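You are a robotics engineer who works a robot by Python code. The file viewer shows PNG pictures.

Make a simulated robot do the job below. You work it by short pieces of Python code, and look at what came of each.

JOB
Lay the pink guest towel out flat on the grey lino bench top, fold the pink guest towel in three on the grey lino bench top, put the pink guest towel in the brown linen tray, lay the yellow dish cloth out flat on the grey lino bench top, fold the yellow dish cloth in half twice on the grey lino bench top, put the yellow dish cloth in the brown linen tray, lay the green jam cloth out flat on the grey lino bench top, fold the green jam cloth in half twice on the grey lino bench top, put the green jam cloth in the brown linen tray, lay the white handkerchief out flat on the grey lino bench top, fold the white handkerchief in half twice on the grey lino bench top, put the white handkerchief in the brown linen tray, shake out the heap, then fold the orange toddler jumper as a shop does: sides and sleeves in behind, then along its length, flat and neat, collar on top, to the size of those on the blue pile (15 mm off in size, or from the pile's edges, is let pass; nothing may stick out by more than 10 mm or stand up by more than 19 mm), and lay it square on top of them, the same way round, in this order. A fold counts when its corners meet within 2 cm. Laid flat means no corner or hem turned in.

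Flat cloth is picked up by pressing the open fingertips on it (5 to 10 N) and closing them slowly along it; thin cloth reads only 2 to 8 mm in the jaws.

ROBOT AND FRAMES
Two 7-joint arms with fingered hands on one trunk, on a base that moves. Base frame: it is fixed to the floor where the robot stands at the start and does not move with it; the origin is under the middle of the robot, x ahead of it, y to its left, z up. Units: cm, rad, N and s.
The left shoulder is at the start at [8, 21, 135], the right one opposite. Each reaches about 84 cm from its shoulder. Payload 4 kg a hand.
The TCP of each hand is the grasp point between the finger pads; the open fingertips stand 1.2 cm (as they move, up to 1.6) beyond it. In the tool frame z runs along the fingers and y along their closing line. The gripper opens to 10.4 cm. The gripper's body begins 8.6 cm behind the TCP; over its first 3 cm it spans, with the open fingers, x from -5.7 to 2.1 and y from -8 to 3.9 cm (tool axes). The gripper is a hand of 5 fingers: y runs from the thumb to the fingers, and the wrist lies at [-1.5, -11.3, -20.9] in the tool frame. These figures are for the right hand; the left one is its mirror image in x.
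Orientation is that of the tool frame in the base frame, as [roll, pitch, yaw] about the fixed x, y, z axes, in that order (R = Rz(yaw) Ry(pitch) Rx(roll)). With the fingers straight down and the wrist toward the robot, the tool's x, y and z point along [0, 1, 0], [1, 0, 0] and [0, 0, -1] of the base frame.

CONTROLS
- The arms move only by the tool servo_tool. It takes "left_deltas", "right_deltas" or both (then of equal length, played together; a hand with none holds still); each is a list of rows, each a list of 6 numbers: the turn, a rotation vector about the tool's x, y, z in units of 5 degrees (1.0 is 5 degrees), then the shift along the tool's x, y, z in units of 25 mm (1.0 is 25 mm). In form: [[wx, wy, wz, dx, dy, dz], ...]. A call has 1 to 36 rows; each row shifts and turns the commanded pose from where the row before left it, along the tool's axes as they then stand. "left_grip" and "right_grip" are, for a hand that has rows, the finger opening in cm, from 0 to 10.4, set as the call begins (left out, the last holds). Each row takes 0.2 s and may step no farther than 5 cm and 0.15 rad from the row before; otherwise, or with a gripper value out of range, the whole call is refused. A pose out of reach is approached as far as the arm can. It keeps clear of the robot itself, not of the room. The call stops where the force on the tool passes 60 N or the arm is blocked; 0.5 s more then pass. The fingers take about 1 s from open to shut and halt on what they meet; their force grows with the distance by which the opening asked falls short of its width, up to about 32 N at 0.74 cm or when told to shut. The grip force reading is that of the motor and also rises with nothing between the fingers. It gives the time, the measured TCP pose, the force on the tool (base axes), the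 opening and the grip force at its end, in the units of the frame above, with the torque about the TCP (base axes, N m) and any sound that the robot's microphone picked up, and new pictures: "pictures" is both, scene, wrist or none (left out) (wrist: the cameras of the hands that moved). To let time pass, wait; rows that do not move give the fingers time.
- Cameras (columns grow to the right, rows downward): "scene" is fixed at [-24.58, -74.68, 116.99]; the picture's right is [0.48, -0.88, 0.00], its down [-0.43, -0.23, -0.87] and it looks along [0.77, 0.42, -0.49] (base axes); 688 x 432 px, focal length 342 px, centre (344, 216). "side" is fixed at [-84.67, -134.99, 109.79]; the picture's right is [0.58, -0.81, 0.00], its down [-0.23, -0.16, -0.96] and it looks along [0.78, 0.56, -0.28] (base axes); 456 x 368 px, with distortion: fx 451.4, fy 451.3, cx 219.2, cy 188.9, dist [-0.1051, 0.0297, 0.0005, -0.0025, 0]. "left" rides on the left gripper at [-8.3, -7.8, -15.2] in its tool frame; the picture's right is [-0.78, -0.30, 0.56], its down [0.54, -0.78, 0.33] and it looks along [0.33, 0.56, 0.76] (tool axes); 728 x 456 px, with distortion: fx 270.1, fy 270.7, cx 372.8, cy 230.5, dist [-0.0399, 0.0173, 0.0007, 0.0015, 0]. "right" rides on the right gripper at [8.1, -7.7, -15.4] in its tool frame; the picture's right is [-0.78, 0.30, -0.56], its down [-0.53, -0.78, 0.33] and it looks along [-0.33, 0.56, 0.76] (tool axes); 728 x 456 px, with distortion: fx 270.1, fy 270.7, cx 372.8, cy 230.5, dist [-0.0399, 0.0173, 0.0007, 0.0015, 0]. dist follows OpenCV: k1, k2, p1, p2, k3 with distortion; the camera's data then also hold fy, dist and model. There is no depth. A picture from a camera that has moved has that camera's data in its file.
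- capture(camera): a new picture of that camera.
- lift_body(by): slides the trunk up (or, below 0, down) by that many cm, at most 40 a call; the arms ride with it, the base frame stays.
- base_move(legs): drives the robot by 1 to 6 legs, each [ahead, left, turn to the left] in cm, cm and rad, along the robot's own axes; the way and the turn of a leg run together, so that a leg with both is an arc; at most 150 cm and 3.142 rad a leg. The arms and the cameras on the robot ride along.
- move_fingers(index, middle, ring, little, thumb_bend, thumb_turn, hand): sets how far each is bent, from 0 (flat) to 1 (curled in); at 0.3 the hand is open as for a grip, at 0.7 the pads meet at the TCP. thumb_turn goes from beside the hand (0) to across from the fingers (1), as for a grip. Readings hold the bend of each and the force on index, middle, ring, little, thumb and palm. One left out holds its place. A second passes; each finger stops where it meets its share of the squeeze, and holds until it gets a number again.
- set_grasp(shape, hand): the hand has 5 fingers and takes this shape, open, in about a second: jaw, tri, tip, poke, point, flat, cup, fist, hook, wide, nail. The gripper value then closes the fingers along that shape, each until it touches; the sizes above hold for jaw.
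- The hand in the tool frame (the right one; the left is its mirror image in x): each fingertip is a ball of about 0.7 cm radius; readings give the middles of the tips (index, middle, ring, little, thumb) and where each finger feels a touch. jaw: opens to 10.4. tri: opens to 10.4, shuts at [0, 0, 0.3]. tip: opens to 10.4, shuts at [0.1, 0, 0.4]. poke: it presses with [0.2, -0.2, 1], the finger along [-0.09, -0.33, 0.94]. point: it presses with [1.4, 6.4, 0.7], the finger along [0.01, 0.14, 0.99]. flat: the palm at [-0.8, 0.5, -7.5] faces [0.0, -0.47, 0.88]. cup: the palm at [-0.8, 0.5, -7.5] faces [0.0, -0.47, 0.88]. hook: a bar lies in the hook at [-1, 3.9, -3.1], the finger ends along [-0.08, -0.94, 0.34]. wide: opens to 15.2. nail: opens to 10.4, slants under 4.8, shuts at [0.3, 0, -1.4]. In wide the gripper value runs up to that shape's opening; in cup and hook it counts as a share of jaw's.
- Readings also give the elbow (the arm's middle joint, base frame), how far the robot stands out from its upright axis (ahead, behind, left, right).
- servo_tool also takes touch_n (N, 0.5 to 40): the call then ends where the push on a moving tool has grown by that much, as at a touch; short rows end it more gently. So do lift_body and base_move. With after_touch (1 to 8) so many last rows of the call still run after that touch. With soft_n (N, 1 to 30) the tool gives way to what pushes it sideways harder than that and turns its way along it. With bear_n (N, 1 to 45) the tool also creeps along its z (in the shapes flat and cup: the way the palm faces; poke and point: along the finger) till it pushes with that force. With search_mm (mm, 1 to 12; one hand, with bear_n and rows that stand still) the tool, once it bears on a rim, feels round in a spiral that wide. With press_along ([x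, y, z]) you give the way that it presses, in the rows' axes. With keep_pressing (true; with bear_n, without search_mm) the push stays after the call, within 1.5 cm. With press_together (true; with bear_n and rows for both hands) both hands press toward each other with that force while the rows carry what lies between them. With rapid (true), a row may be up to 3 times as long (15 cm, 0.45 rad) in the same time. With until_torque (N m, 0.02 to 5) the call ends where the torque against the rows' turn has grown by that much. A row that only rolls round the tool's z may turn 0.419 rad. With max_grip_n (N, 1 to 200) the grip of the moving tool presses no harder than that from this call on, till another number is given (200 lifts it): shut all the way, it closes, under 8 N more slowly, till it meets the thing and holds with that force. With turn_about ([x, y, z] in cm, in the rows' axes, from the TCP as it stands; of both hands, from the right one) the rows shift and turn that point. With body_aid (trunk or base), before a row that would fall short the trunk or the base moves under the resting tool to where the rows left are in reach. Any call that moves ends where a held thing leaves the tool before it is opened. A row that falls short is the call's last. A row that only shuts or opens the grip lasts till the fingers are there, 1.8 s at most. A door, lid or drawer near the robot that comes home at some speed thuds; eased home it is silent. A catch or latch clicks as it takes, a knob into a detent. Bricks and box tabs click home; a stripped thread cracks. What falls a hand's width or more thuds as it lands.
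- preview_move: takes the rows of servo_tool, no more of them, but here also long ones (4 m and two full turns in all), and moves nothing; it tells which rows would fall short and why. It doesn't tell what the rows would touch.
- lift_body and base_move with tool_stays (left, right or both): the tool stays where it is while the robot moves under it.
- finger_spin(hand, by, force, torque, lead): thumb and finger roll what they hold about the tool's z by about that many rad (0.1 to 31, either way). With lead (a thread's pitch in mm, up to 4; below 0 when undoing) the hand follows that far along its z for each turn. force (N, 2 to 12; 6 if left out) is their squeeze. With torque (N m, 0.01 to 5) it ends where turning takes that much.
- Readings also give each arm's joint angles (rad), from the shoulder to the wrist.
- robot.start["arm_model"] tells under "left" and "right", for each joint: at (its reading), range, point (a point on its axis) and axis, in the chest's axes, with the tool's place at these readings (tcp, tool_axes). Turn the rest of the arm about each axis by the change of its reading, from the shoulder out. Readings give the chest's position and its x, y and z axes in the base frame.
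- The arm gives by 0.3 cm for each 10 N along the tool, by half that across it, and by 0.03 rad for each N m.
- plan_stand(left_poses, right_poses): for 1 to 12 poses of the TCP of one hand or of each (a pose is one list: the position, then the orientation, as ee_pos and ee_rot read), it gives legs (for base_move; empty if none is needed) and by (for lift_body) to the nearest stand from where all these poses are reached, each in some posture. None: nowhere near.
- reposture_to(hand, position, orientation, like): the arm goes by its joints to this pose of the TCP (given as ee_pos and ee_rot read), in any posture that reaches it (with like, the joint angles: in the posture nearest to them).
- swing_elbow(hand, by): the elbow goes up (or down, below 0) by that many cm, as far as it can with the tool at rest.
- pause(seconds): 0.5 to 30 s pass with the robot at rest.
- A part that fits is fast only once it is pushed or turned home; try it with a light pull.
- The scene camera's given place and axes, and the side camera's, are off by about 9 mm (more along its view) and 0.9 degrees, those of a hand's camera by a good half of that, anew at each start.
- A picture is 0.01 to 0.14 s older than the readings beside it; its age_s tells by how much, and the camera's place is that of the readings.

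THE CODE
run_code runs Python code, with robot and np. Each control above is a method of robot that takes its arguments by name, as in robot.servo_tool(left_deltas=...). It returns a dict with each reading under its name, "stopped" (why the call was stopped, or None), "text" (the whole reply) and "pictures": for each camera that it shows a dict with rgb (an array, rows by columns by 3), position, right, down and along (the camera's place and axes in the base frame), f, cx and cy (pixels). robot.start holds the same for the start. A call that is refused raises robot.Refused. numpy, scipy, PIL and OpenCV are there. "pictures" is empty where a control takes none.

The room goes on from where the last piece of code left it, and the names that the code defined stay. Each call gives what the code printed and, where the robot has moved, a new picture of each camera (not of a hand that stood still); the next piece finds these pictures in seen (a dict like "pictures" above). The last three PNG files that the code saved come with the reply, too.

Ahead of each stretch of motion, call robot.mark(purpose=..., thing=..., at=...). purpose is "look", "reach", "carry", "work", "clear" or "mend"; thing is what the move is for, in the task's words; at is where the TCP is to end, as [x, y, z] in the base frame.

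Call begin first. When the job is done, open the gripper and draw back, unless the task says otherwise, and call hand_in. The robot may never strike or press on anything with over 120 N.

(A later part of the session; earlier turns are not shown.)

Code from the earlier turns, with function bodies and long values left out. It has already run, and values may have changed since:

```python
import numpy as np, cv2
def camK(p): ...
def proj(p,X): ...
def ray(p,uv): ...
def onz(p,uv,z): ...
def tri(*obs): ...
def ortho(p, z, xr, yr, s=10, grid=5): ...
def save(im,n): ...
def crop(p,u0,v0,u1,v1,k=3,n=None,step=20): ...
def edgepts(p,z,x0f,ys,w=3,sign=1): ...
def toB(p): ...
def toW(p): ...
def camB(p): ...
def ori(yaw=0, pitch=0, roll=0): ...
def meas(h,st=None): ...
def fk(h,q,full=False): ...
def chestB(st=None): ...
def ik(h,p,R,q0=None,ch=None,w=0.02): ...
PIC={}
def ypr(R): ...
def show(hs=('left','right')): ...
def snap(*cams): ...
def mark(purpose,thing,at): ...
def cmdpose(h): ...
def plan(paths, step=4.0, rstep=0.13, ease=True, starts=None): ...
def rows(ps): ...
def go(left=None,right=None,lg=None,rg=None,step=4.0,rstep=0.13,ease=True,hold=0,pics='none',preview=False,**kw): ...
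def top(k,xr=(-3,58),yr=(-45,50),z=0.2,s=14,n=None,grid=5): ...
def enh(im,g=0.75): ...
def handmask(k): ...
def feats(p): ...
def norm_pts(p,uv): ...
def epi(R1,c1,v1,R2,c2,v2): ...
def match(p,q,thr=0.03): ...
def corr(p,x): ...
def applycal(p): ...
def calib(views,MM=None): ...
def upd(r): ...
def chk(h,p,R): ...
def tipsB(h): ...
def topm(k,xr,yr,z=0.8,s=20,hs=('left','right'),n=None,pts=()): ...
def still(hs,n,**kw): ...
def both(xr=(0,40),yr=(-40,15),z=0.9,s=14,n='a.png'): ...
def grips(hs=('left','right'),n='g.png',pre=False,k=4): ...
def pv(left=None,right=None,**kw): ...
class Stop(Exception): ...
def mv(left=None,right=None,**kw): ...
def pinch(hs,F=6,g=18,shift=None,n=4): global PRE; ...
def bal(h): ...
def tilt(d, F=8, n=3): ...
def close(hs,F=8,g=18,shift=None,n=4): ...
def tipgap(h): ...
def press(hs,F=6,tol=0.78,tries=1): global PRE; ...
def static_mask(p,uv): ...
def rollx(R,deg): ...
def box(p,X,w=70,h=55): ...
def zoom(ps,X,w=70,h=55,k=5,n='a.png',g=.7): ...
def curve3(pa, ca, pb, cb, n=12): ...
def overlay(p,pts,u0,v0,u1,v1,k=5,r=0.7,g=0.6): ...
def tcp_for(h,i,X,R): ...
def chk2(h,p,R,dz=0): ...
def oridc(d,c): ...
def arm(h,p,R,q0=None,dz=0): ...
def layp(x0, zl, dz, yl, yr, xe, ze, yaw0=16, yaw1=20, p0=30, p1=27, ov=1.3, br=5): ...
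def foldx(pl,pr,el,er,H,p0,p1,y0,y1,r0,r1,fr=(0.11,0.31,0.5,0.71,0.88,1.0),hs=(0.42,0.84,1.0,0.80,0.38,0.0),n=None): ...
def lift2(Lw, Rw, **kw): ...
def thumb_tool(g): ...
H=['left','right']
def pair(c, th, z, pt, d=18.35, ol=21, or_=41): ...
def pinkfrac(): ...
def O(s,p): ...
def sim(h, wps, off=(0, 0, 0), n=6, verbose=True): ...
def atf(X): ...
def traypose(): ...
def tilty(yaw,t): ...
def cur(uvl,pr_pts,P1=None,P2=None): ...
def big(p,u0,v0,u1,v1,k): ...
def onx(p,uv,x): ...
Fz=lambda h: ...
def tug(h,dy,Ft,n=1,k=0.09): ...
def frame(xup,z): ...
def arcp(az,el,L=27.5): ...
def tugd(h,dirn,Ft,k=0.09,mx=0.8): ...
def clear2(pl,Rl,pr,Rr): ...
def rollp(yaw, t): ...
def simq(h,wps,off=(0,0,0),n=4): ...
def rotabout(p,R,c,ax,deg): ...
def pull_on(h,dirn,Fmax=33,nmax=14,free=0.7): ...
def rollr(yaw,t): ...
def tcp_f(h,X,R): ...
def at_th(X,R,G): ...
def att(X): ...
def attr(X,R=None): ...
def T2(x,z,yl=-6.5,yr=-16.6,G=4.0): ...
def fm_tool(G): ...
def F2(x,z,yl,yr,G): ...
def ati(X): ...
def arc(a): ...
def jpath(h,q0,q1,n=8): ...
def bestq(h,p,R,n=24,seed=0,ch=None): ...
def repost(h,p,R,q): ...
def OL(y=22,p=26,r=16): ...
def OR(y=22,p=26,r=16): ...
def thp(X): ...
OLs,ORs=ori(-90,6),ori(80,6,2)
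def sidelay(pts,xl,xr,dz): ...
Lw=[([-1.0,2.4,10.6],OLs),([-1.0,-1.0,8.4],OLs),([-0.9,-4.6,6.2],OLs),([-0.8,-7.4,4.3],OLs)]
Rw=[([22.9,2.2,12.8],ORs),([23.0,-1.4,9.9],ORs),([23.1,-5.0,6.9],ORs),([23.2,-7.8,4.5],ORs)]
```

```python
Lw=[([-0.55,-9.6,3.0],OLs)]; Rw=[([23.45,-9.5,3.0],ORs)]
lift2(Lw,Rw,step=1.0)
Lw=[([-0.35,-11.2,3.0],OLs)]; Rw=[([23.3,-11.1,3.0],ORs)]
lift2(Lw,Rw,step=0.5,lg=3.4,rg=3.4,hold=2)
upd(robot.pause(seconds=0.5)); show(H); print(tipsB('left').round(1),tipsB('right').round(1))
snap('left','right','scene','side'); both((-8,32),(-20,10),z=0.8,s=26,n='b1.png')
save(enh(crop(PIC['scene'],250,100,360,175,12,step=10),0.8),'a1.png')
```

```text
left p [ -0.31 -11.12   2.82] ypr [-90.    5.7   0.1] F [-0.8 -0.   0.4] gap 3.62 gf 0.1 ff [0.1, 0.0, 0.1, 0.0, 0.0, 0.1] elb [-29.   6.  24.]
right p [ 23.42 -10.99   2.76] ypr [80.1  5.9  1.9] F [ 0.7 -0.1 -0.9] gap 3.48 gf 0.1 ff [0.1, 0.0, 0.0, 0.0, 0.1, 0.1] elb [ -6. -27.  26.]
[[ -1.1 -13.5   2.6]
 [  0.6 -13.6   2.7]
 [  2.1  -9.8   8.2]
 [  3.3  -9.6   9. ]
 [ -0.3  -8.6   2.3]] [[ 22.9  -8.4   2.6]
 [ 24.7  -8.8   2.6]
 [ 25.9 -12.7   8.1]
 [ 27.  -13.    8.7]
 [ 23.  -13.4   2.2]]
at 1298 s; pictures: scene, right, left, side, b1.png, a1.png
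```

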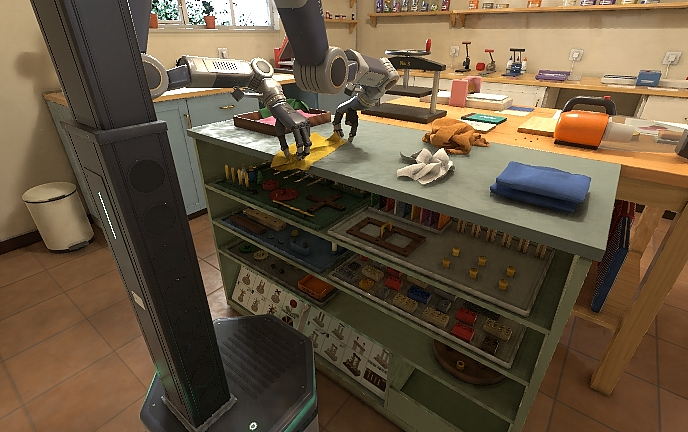

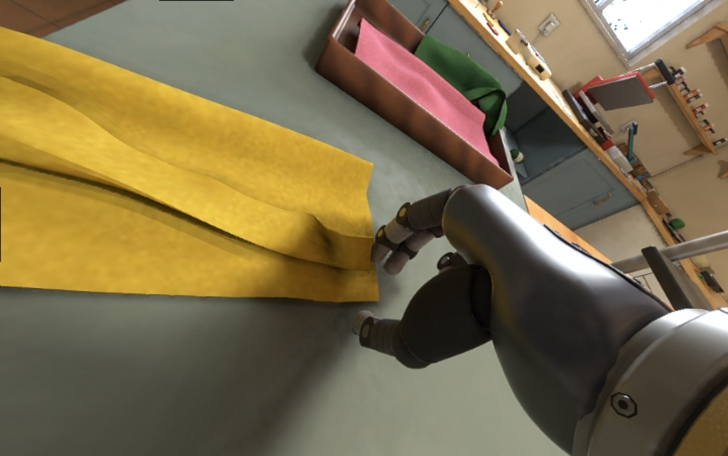

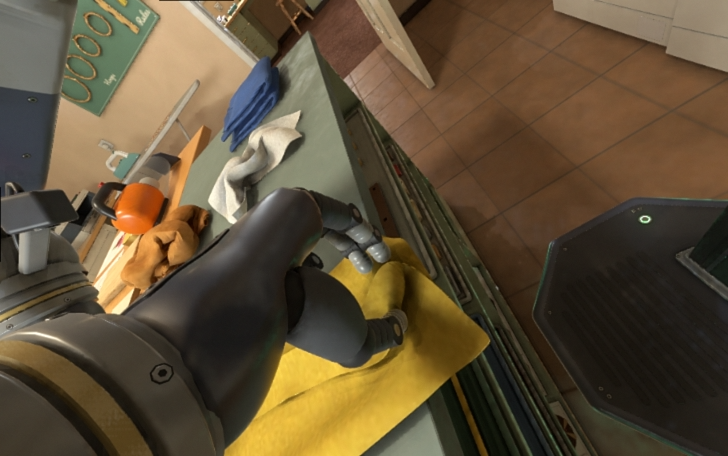

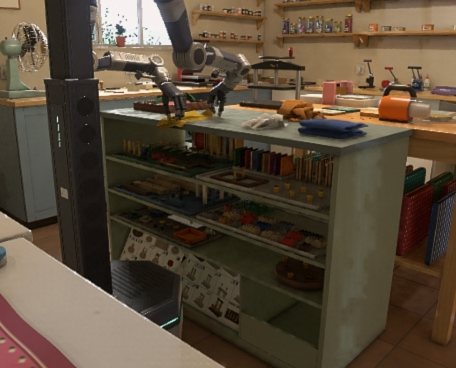

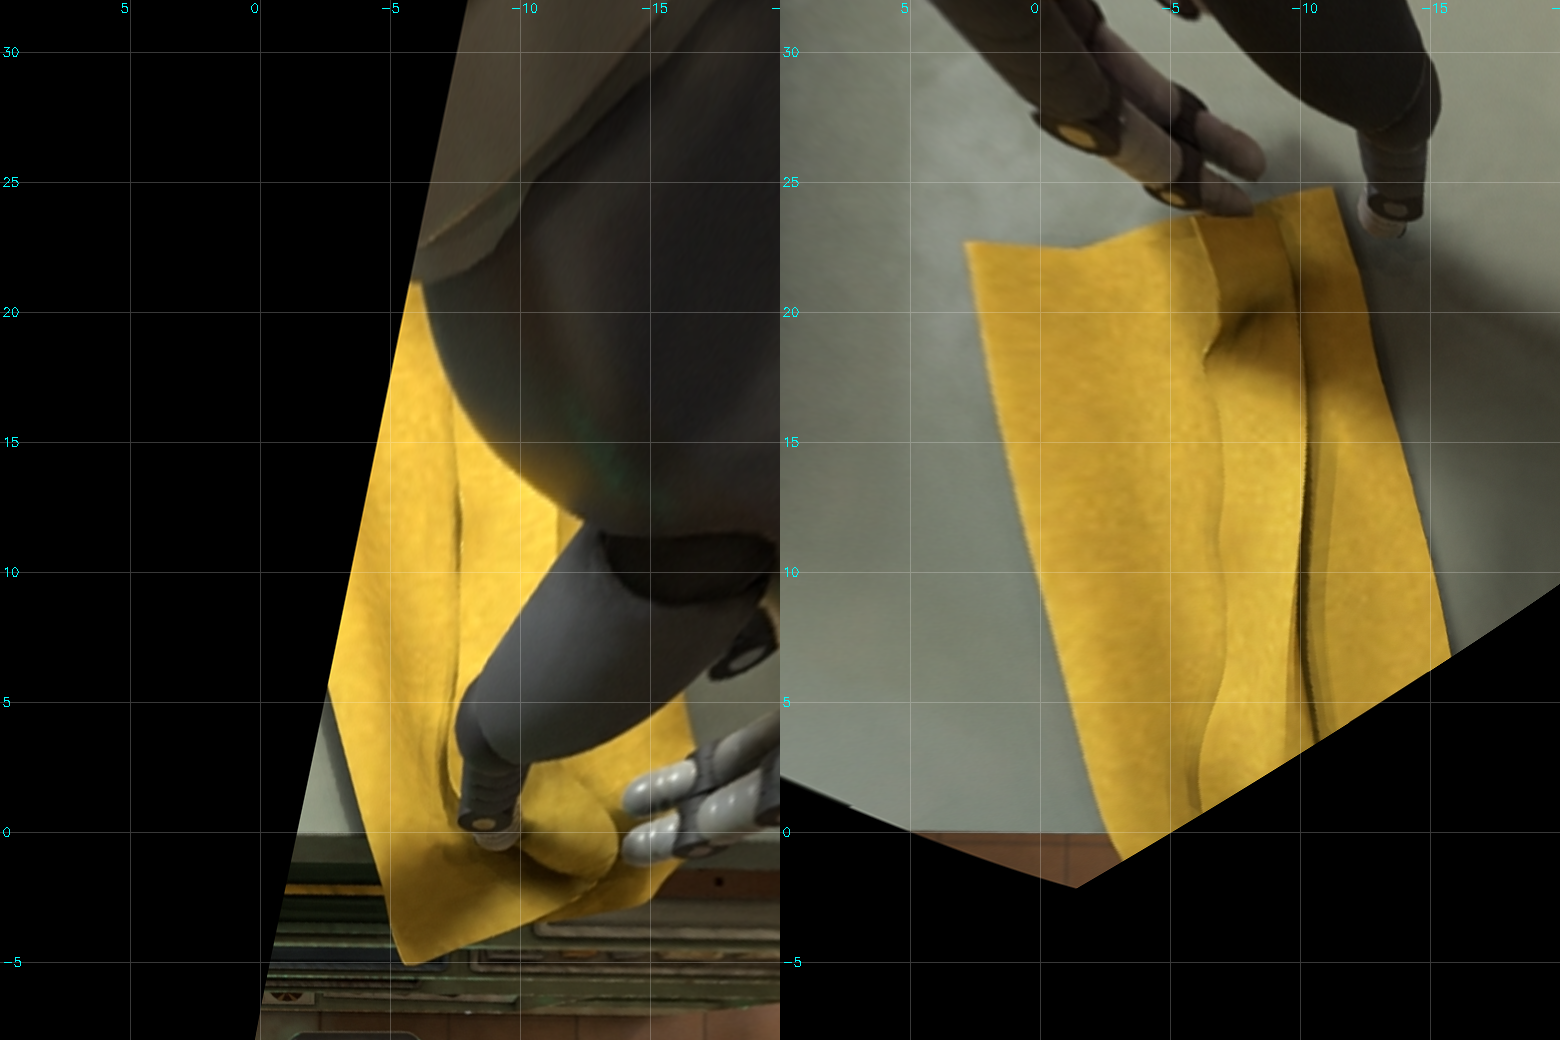

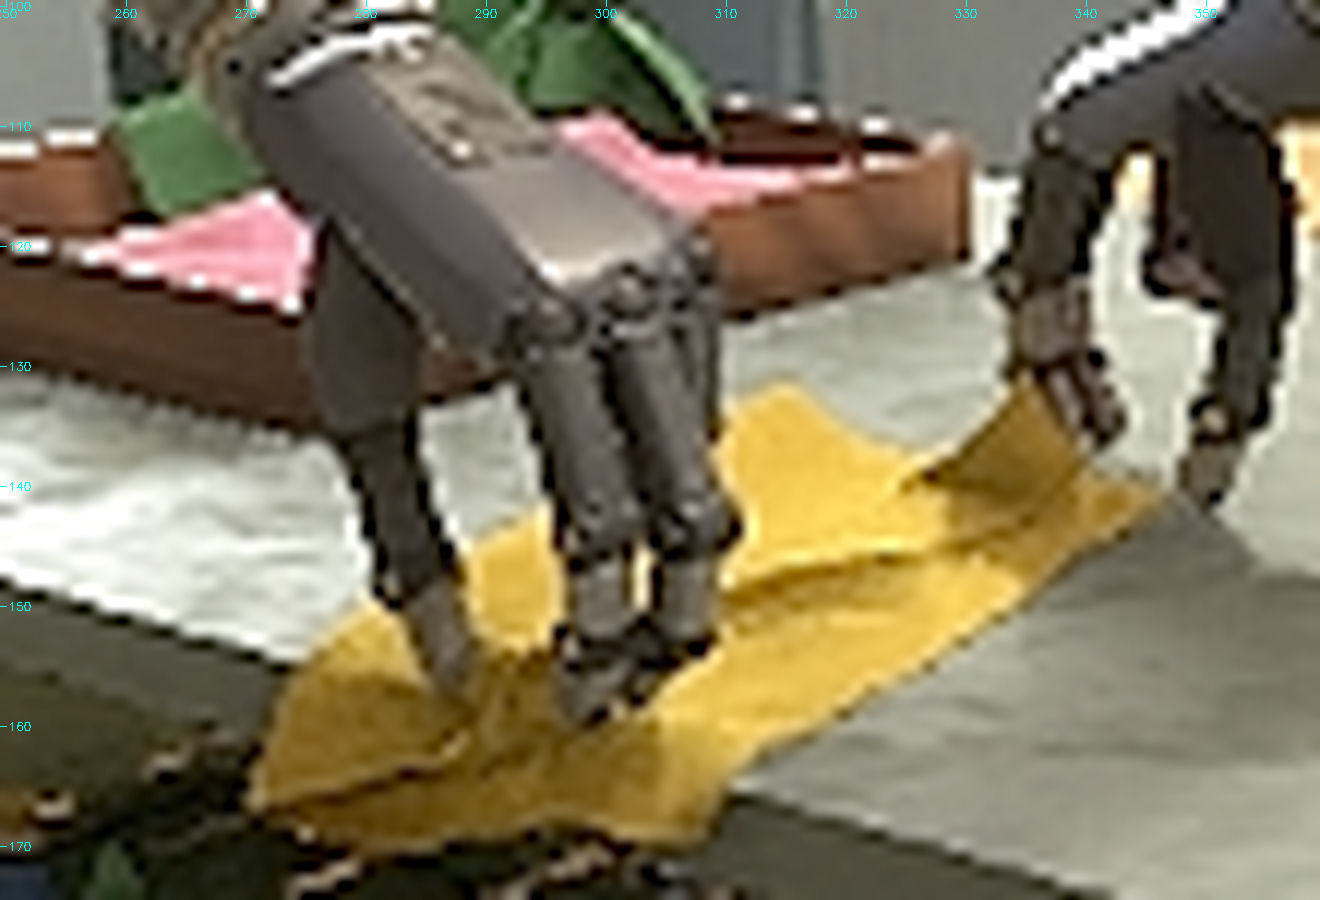

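```python
save(np.hstack([enh(crop(PIC['left'],320,220,500,400,5,step=10),0.8),enh(crop(PIC['right'],240,170,420,350,5,step=10),0.8)]),'a1.png')
save(enh(crop(PIC['side'],150,90,240,135,14,step=10),0.8),'b1.png')
```

```text
at 1298 s; pictures: a1.png, b1.png
```

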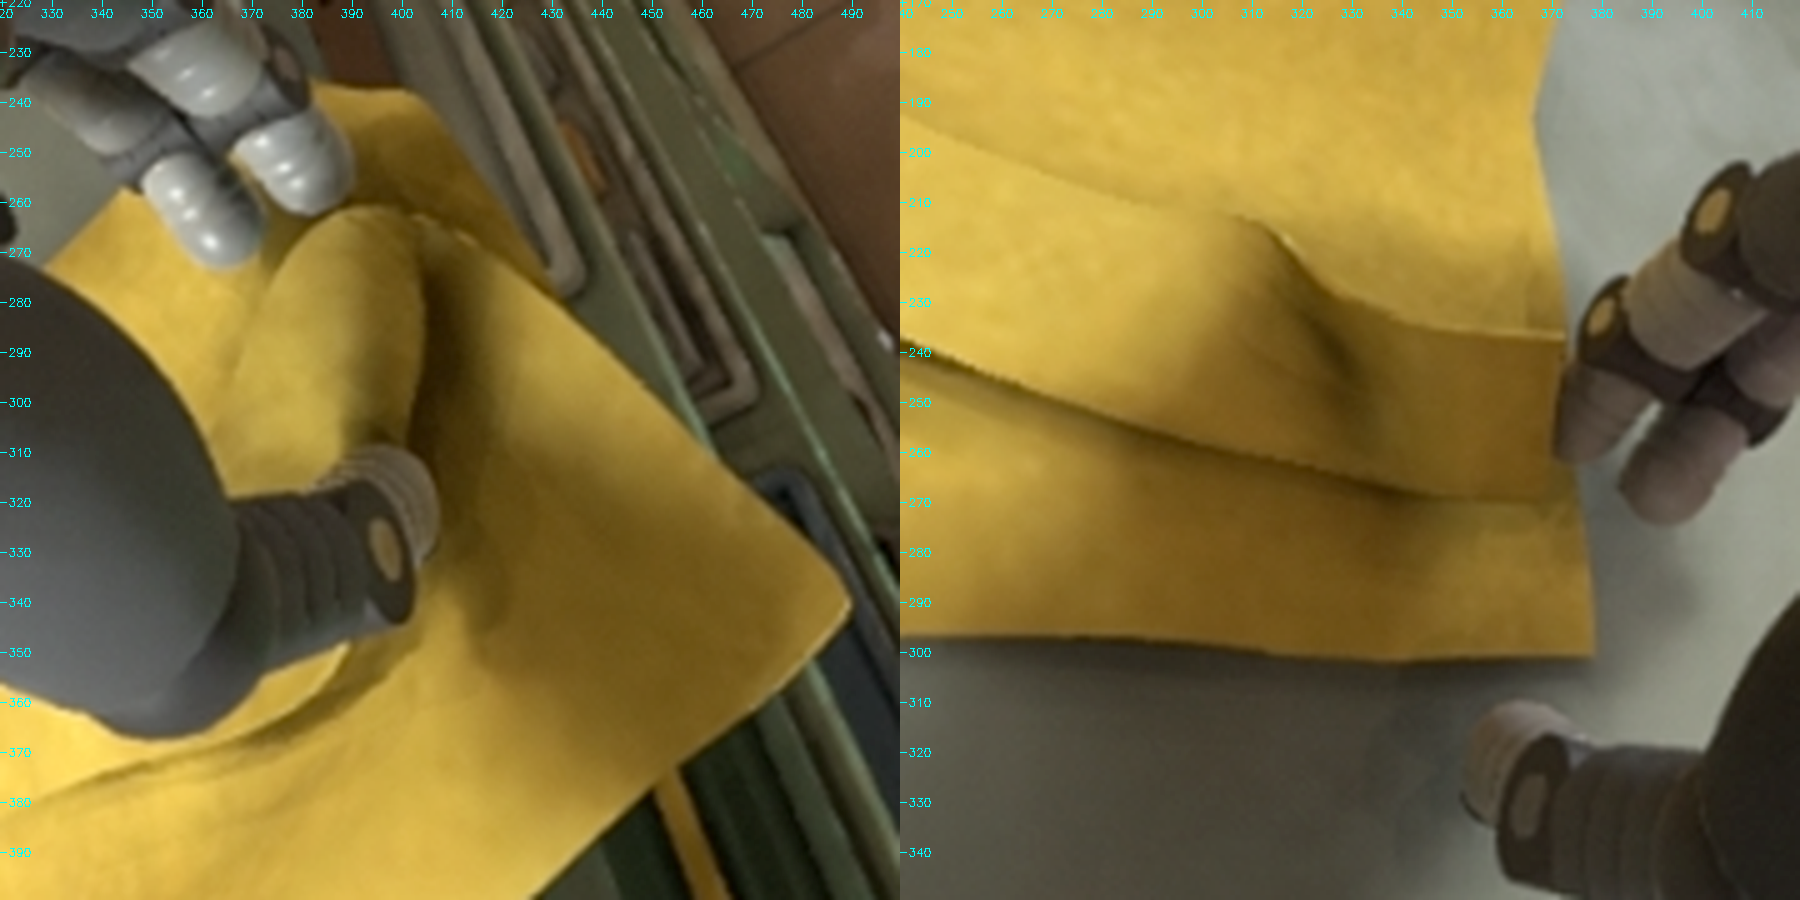

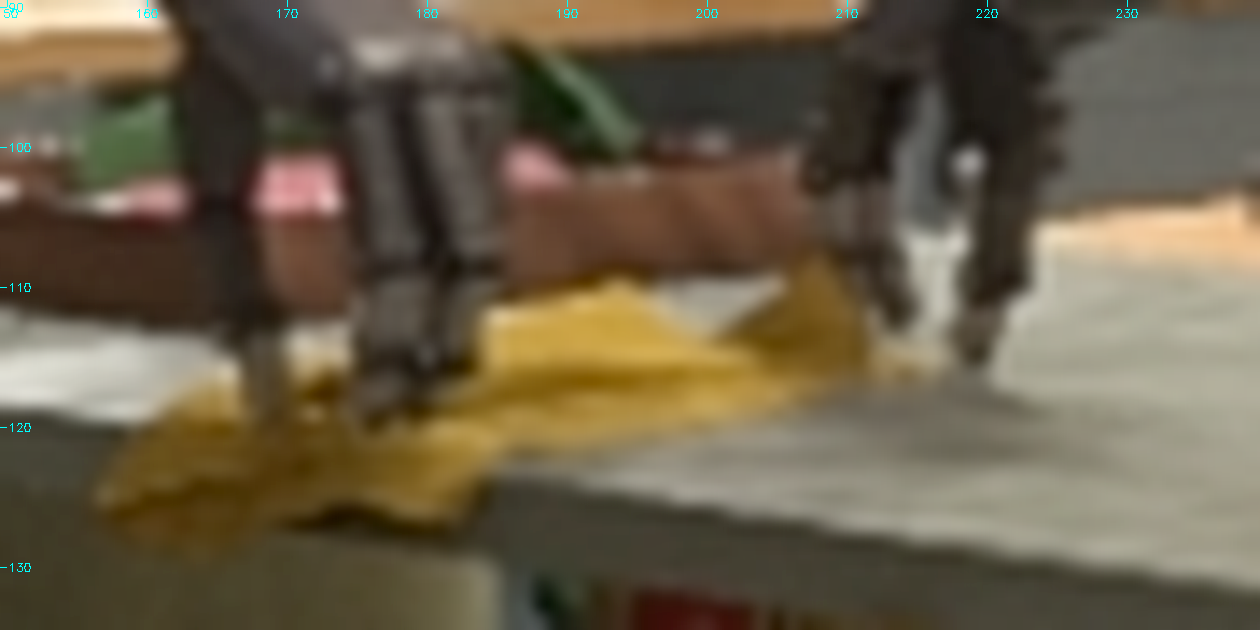

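```python
mark('mend','yellow dish cloth',[7,-3,2.4])
Op=ori(-70,4); Rp=ori(80,-6,0)
def fR(X,R): return (tcp_f('right',X,R),R)
Lw=[([-0.2,-10.6,5.5],OLs),([3.5,-5.5,6.3],ori(-80,5)),([7.5,-2.6,4.2],Op)]
Rw=[fR([24.6,-7.6,3.0],ORs),fR([24.6,-5.0,3.0],Rp),fR([22.0,-4.6,2.6],Rp)]
print(simq('left',Lw),simq('right',Rw),[round(clear2(p,R,q,Q)[0],1) for (p,R),(q,Q) in zip(Lw,Rw)])
mv(left=Lw,right=Rw,lg=0.6,step=2.0)
mv(left=[([7.5,-2.6,2.7],Op)],step=0.8)
still(['left'],4,bear_n=3,keep_pressing=True)
show(H); print(tipsB('right').round(1))
snap('left','right','scene'); both((-8,32),(-22,8),z=0.8,s=26,n='b1.png')
```

```text
(0.0, np.float64(0.51), array([-25.,   9.,  22.]), array([ 1.11, -0.14, -1.1 ,  1.64,  0.56, -1.36, -1.32])) (0.0, np.float64(0.71), array([ -7., -25.,  26.]), array([-0.26,  0.58, -0.06,  0.9 ,  0.53, -1.25, -1.19])) [np.float64(8.9), np.float64(5.8), np.float64(4.4)]
left p [ 7.58 -2.44  2.35] ypr [-70.2   4.1   0.2] F [-0.7  1.   0.3] gap 0.56 gf 0.1 ff [0.0, 0.1, 0.1, 0.0, 0.1, 0.0] elb [-26.   8.  22.]
right p [21.6  -6.97  3.5 ] ypr [80.1 -5.6  0.5] F [ 0.4 -0.   0.9] gap 3.48 gf 0.1 ff [0.0, 0.0, 0.0, 0.0, 0.1, 0.0] elb [ -7. -26.  26.]
[[21.1 -4.5  2.9]
 [22.9 -4.9  2.9]
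 [24.1 -7.6  9.1]
 [25.3 -7.8  9.7]
 [21.2 -9.4  3.4]]
at 1303 s; pictures: scene, right, left, side, b1.png
```

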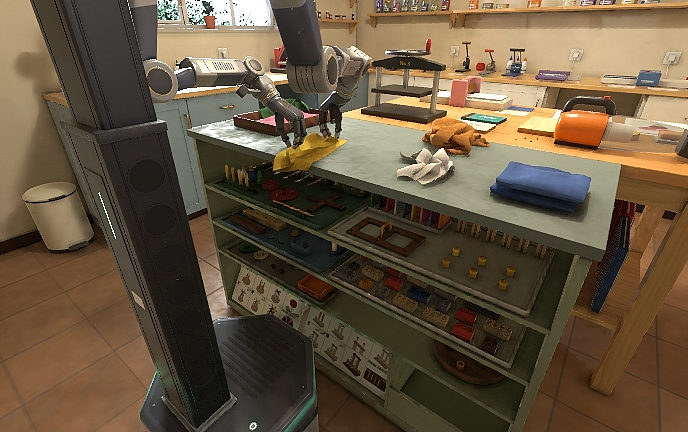

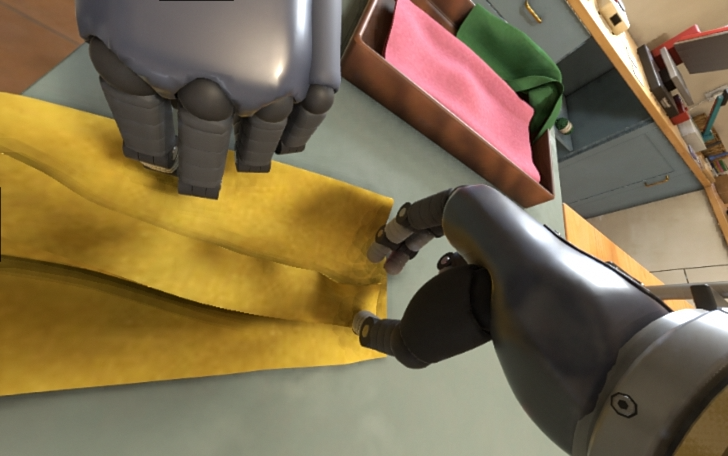

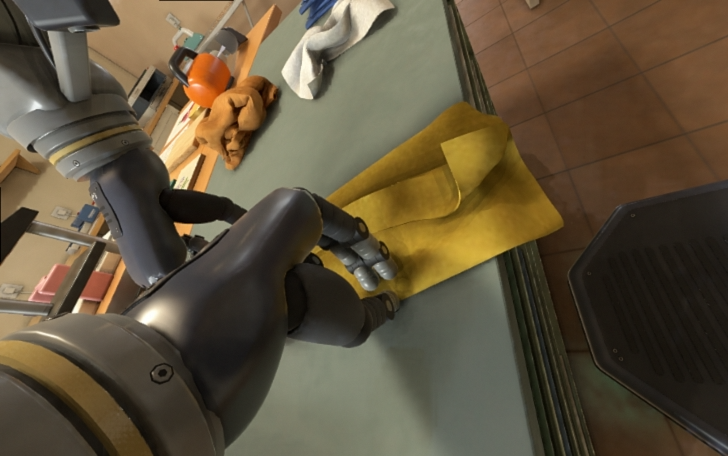

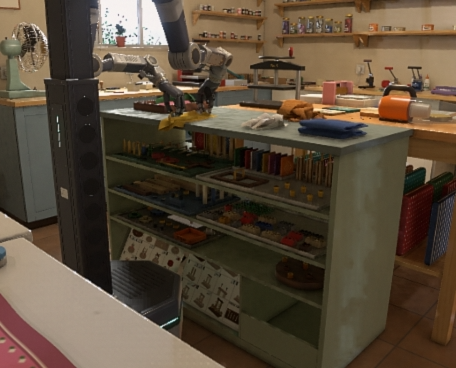

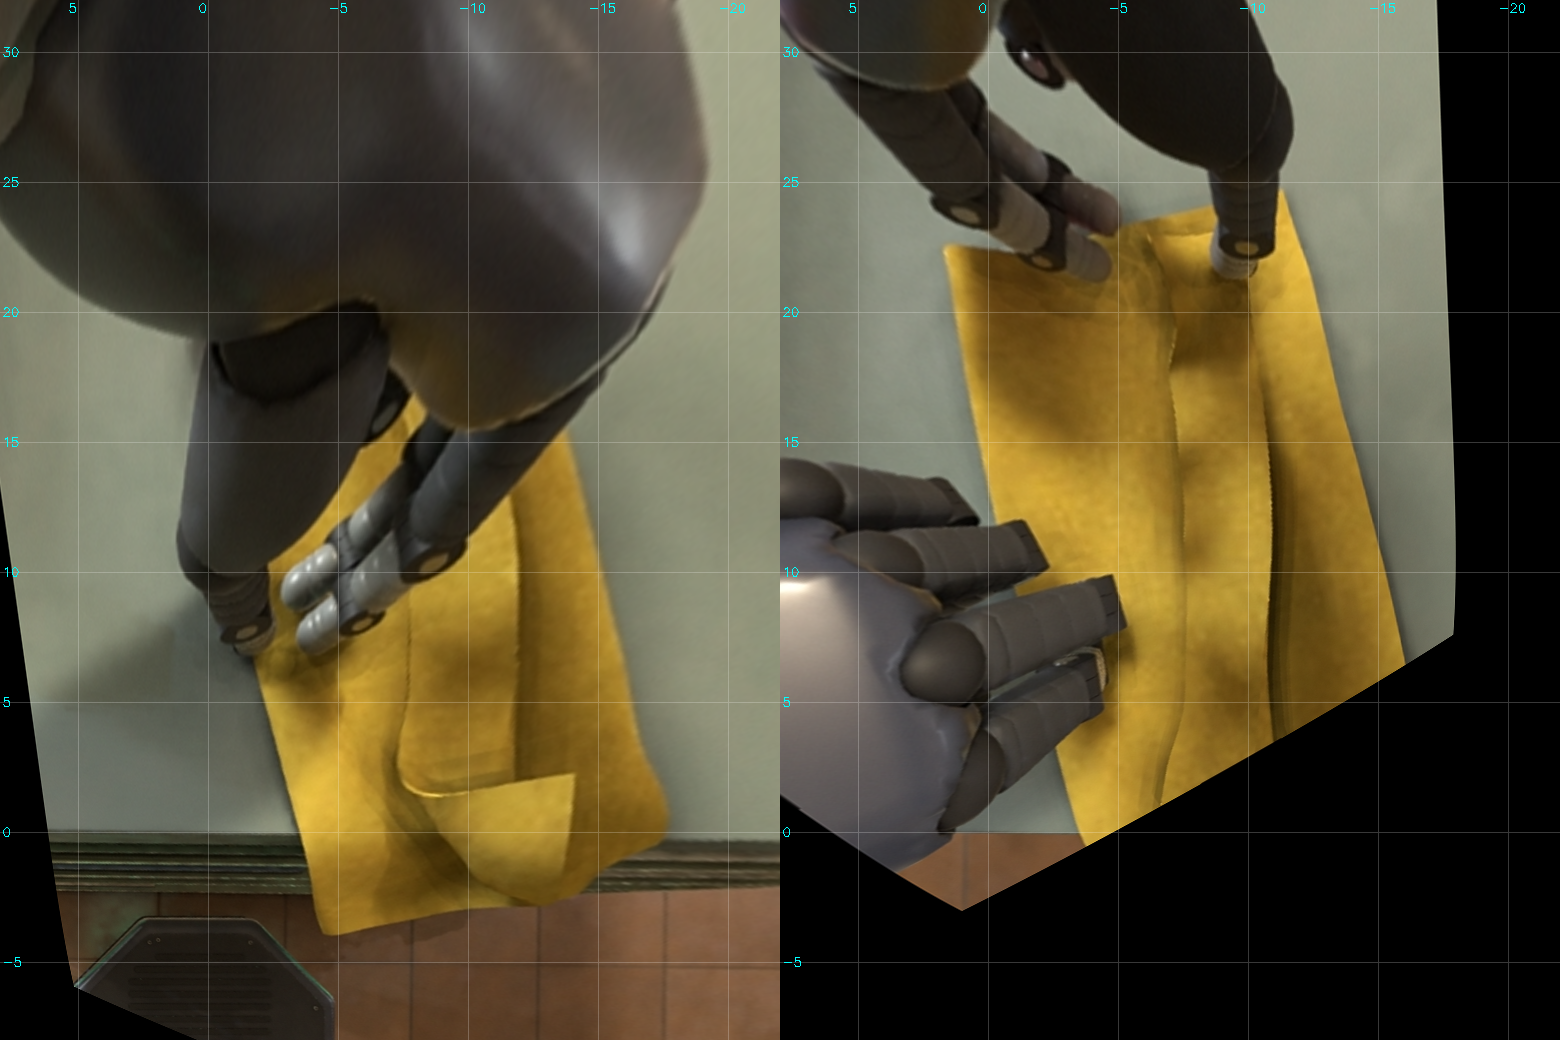

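```python
mark('mend','yellow dish cloth',[21,-14,2.8])
Rw=[fR([21.6,-5.2,2.05],Rp),fR([21.5,-8.5,2.0],Rp),fR([21.0,-11.8,2.2],Rp)]
mv(right=Rw,step=1.0)
show(['right']); print(tipsB('right').round(1))
snap('left','right','scene'); both((-8,32),(-22,8),z=0.8,s=26,n='b1.png')
```

```text
right p [ 20.51 -14.     2.83] ypr [79.9 -6.2 -0.3] F [-0.2 -0.8  0.2] gap 3.39 gf 0.0 ff [0.0, 0.0, 0.0, 0.0, 0.1, 0.1] elb [-10. -28.  24.]
[[ 20.  -11.6   2.2]
 [ 21.8 -11.9   2.2]
 [ 23.  -14.5   8.4]
 [ 24.1 -14.7   9.1]
 [ 20.1 -16.5   2.8]]
at 1305 s; pictures: scene, right, side, b1.png
```

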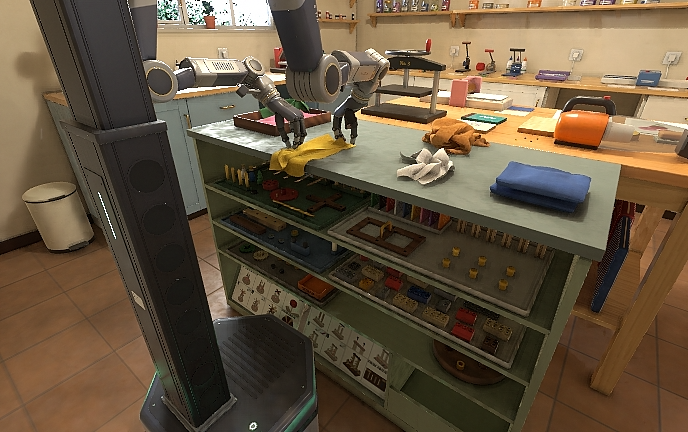

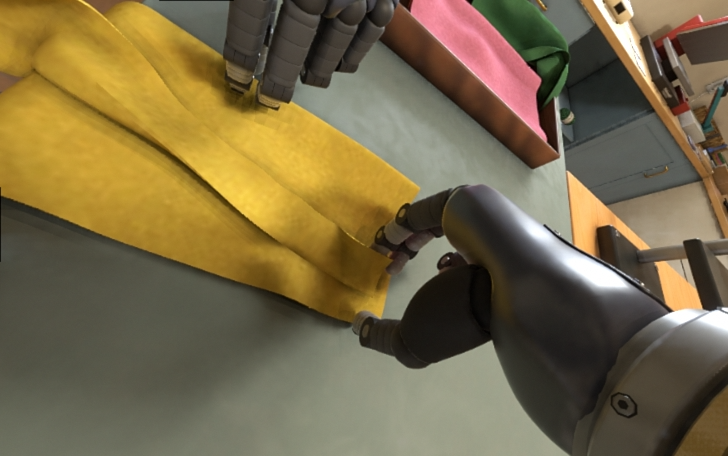

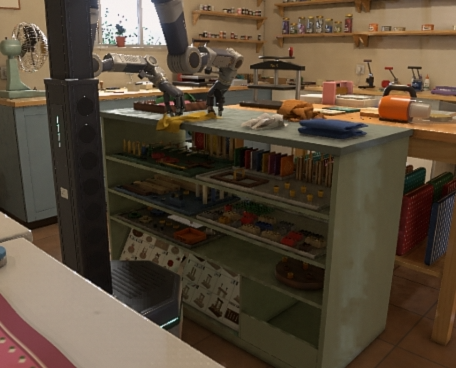

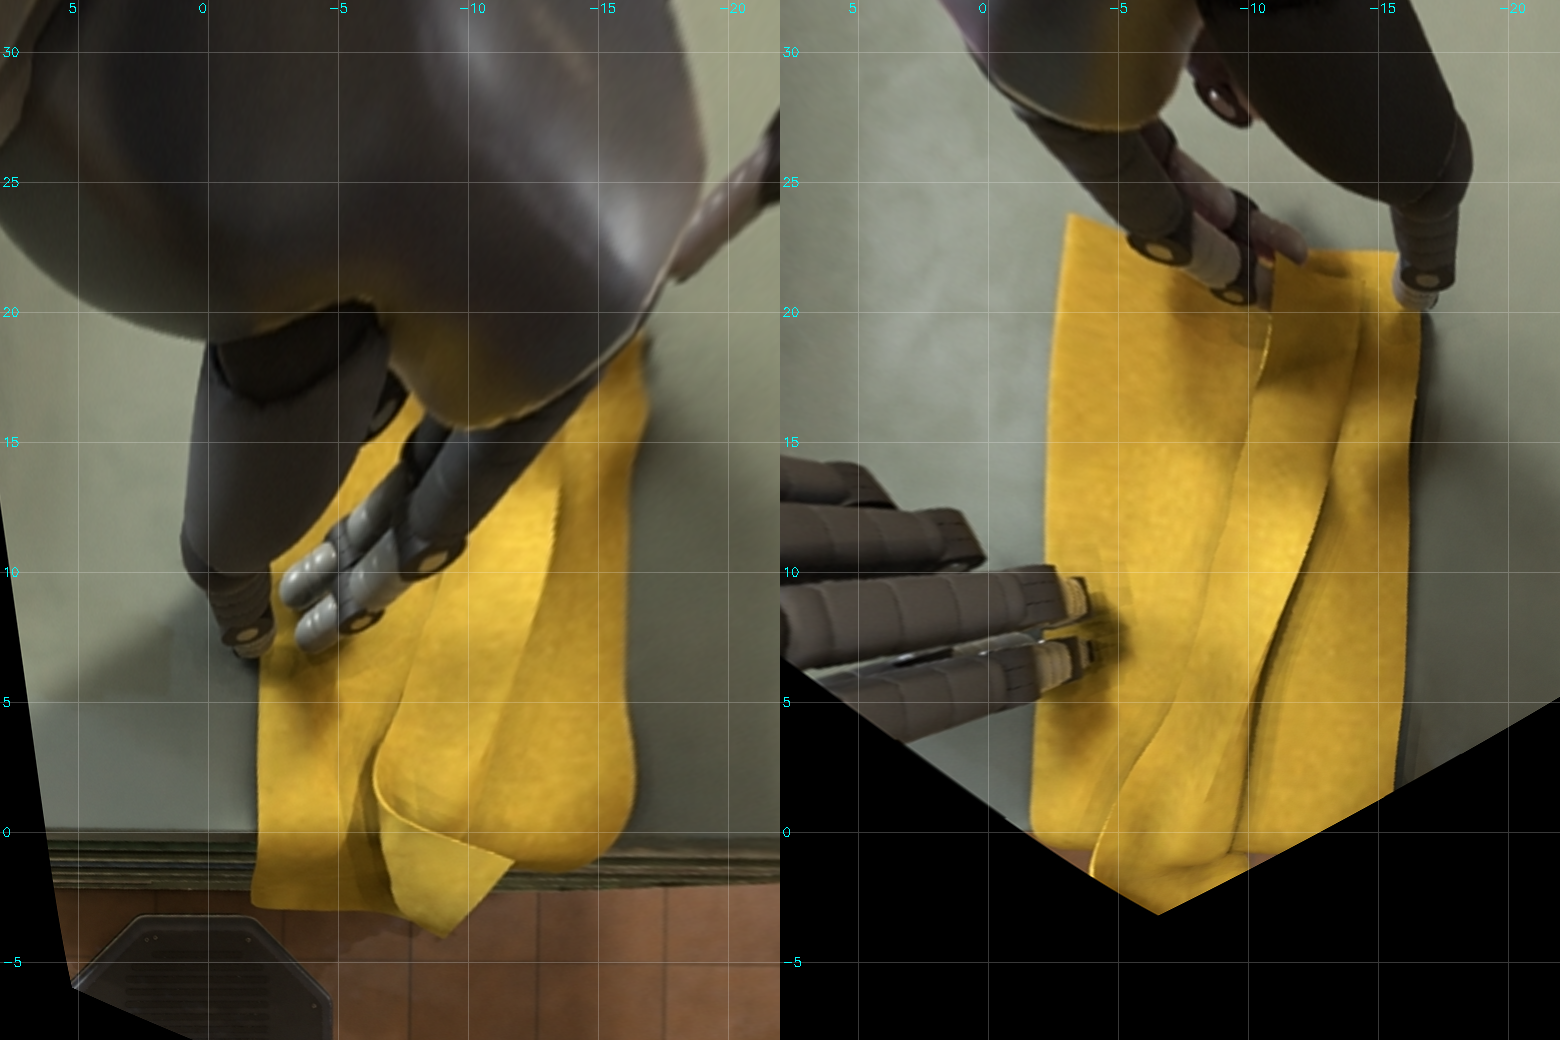

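```python
Op=ori(-3,1)
Lw=[([8,-2.4,5.5],ori(-62,4)),([11.5,-2.8,6.5],ori(-25,3)),([13.5,-4.0,5.0],Op),([13.5,-4.0,2.9],Op)]
print(simq('left',Lw),[round(clear2(p,R,*meas('right'))[0],1) for p,R in Lw])
mark('mend','yellow dish cloth',[13.5,-4,2.4])
mv(left=Lw[:1],step=2.5)
mv(left=Lw[1:],lg=9,step=2.5)
still(['left'],5,bear_n=4,keep_pressing=True); print(bal('left'),tipsB('left').round(1))
snap('left','right','scene'); both((-8,32),(-22,8),z=0.8,s=26,n='b1.png')
```

```text
(0.0, np.float64(0.3), array([-26.,  -9.,  32.]), array([ 1.45, -0.82, -1.11,  1.57, -0.48, -0.61, -0.45])) [np.float64(7.3), np.float64(5.3), np.float64(2.9), np.float64(2.9)]
(3.7, -1.07, -1.11) [[18.8 -5.   1.9]
 [19.  -3.2  2. ]
 [13.1 -1.4  7.8]
 [13.  -0.3  8.5]
 [ 8.5 -3.6  1.8]]
at 1310 s; pictures: scene, left, side, b1.png
```

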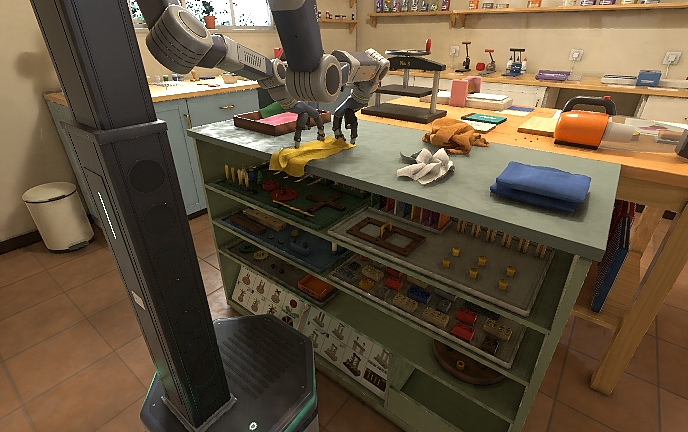

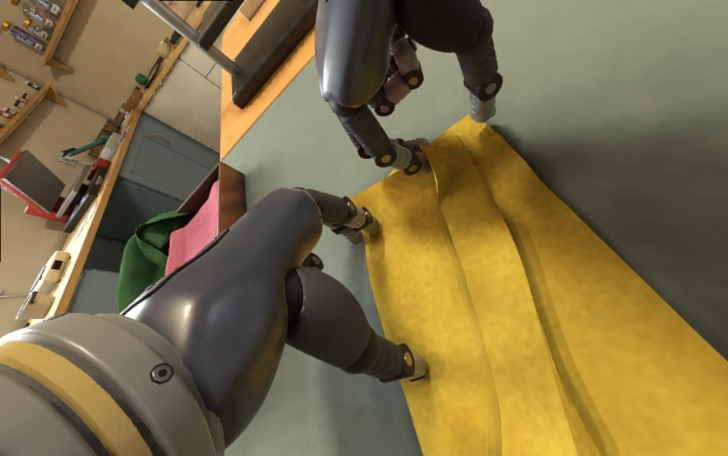

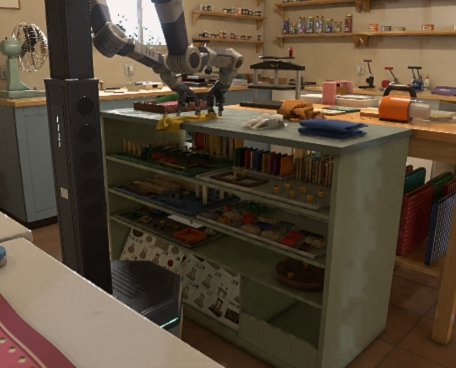

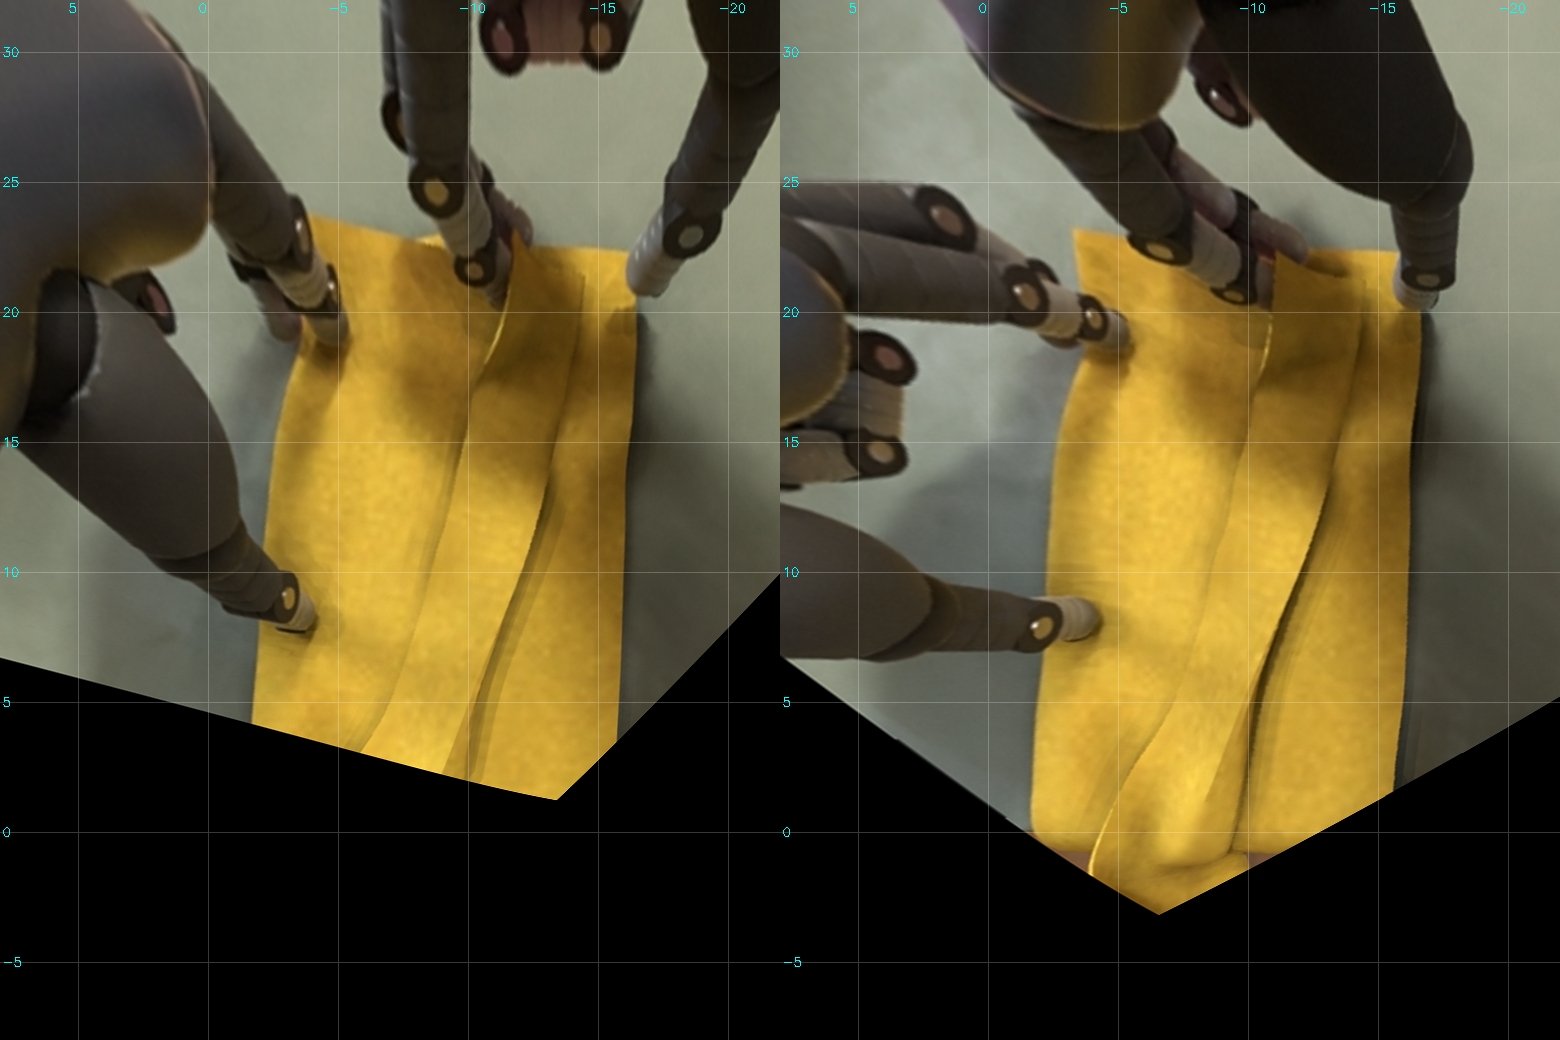

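```python
R1=ori(84,-3)
Rw=[fR([20.6,-14.2,2.4],Rp),fR([19.8,-15.6,2.3],Rp),fR([17,-15.2,2.3],R1),fR([12,-14.4,2.4],ori(88,0))]
cl=[round(clear2(*meas('left'),p,R)[0],1) for p,R in Rw]; print(cl,simq('right',Rw))
if min(cl)>0.5:
    mv(right=Rw,step=1.2)
    show(['right']); print(tipsB('right').round(1))
    snap('left','right','scene'); both((-8,32),(-22,8),z=0.8,s=26,n='b1.png')
```

```text
[np.float64(4.8), np.float64(5.6), np.float64(5.3), np.float64(3.7)] (0.0, np.float64(0.49), array([-17., -29.,  22.]), array([-0.02,  0.22, -0.01,  1.33,  0.65, -1.51, -1.53]))
right p [ 11.97 -16.61   2.74] ypr [87.8  0.2 -0.2] F [0.6 0.3 0.1] gap 3.39 gf 0.1 ff [0.0, 0.0, 0.0, 0.0, 0.0, 0.1] elb [-17. -29.  22.]
[[ 11.1 -14.3   2.4]
 [ 13.  -14.3   2.3]
 [ 14.5 -17.4   8.3]
 [ 15.6 -17.5   8.9]
 [ 11.9 -19.1   2.4]]
at 1313 s; pictures: scene, right, left, side, b1.png
```

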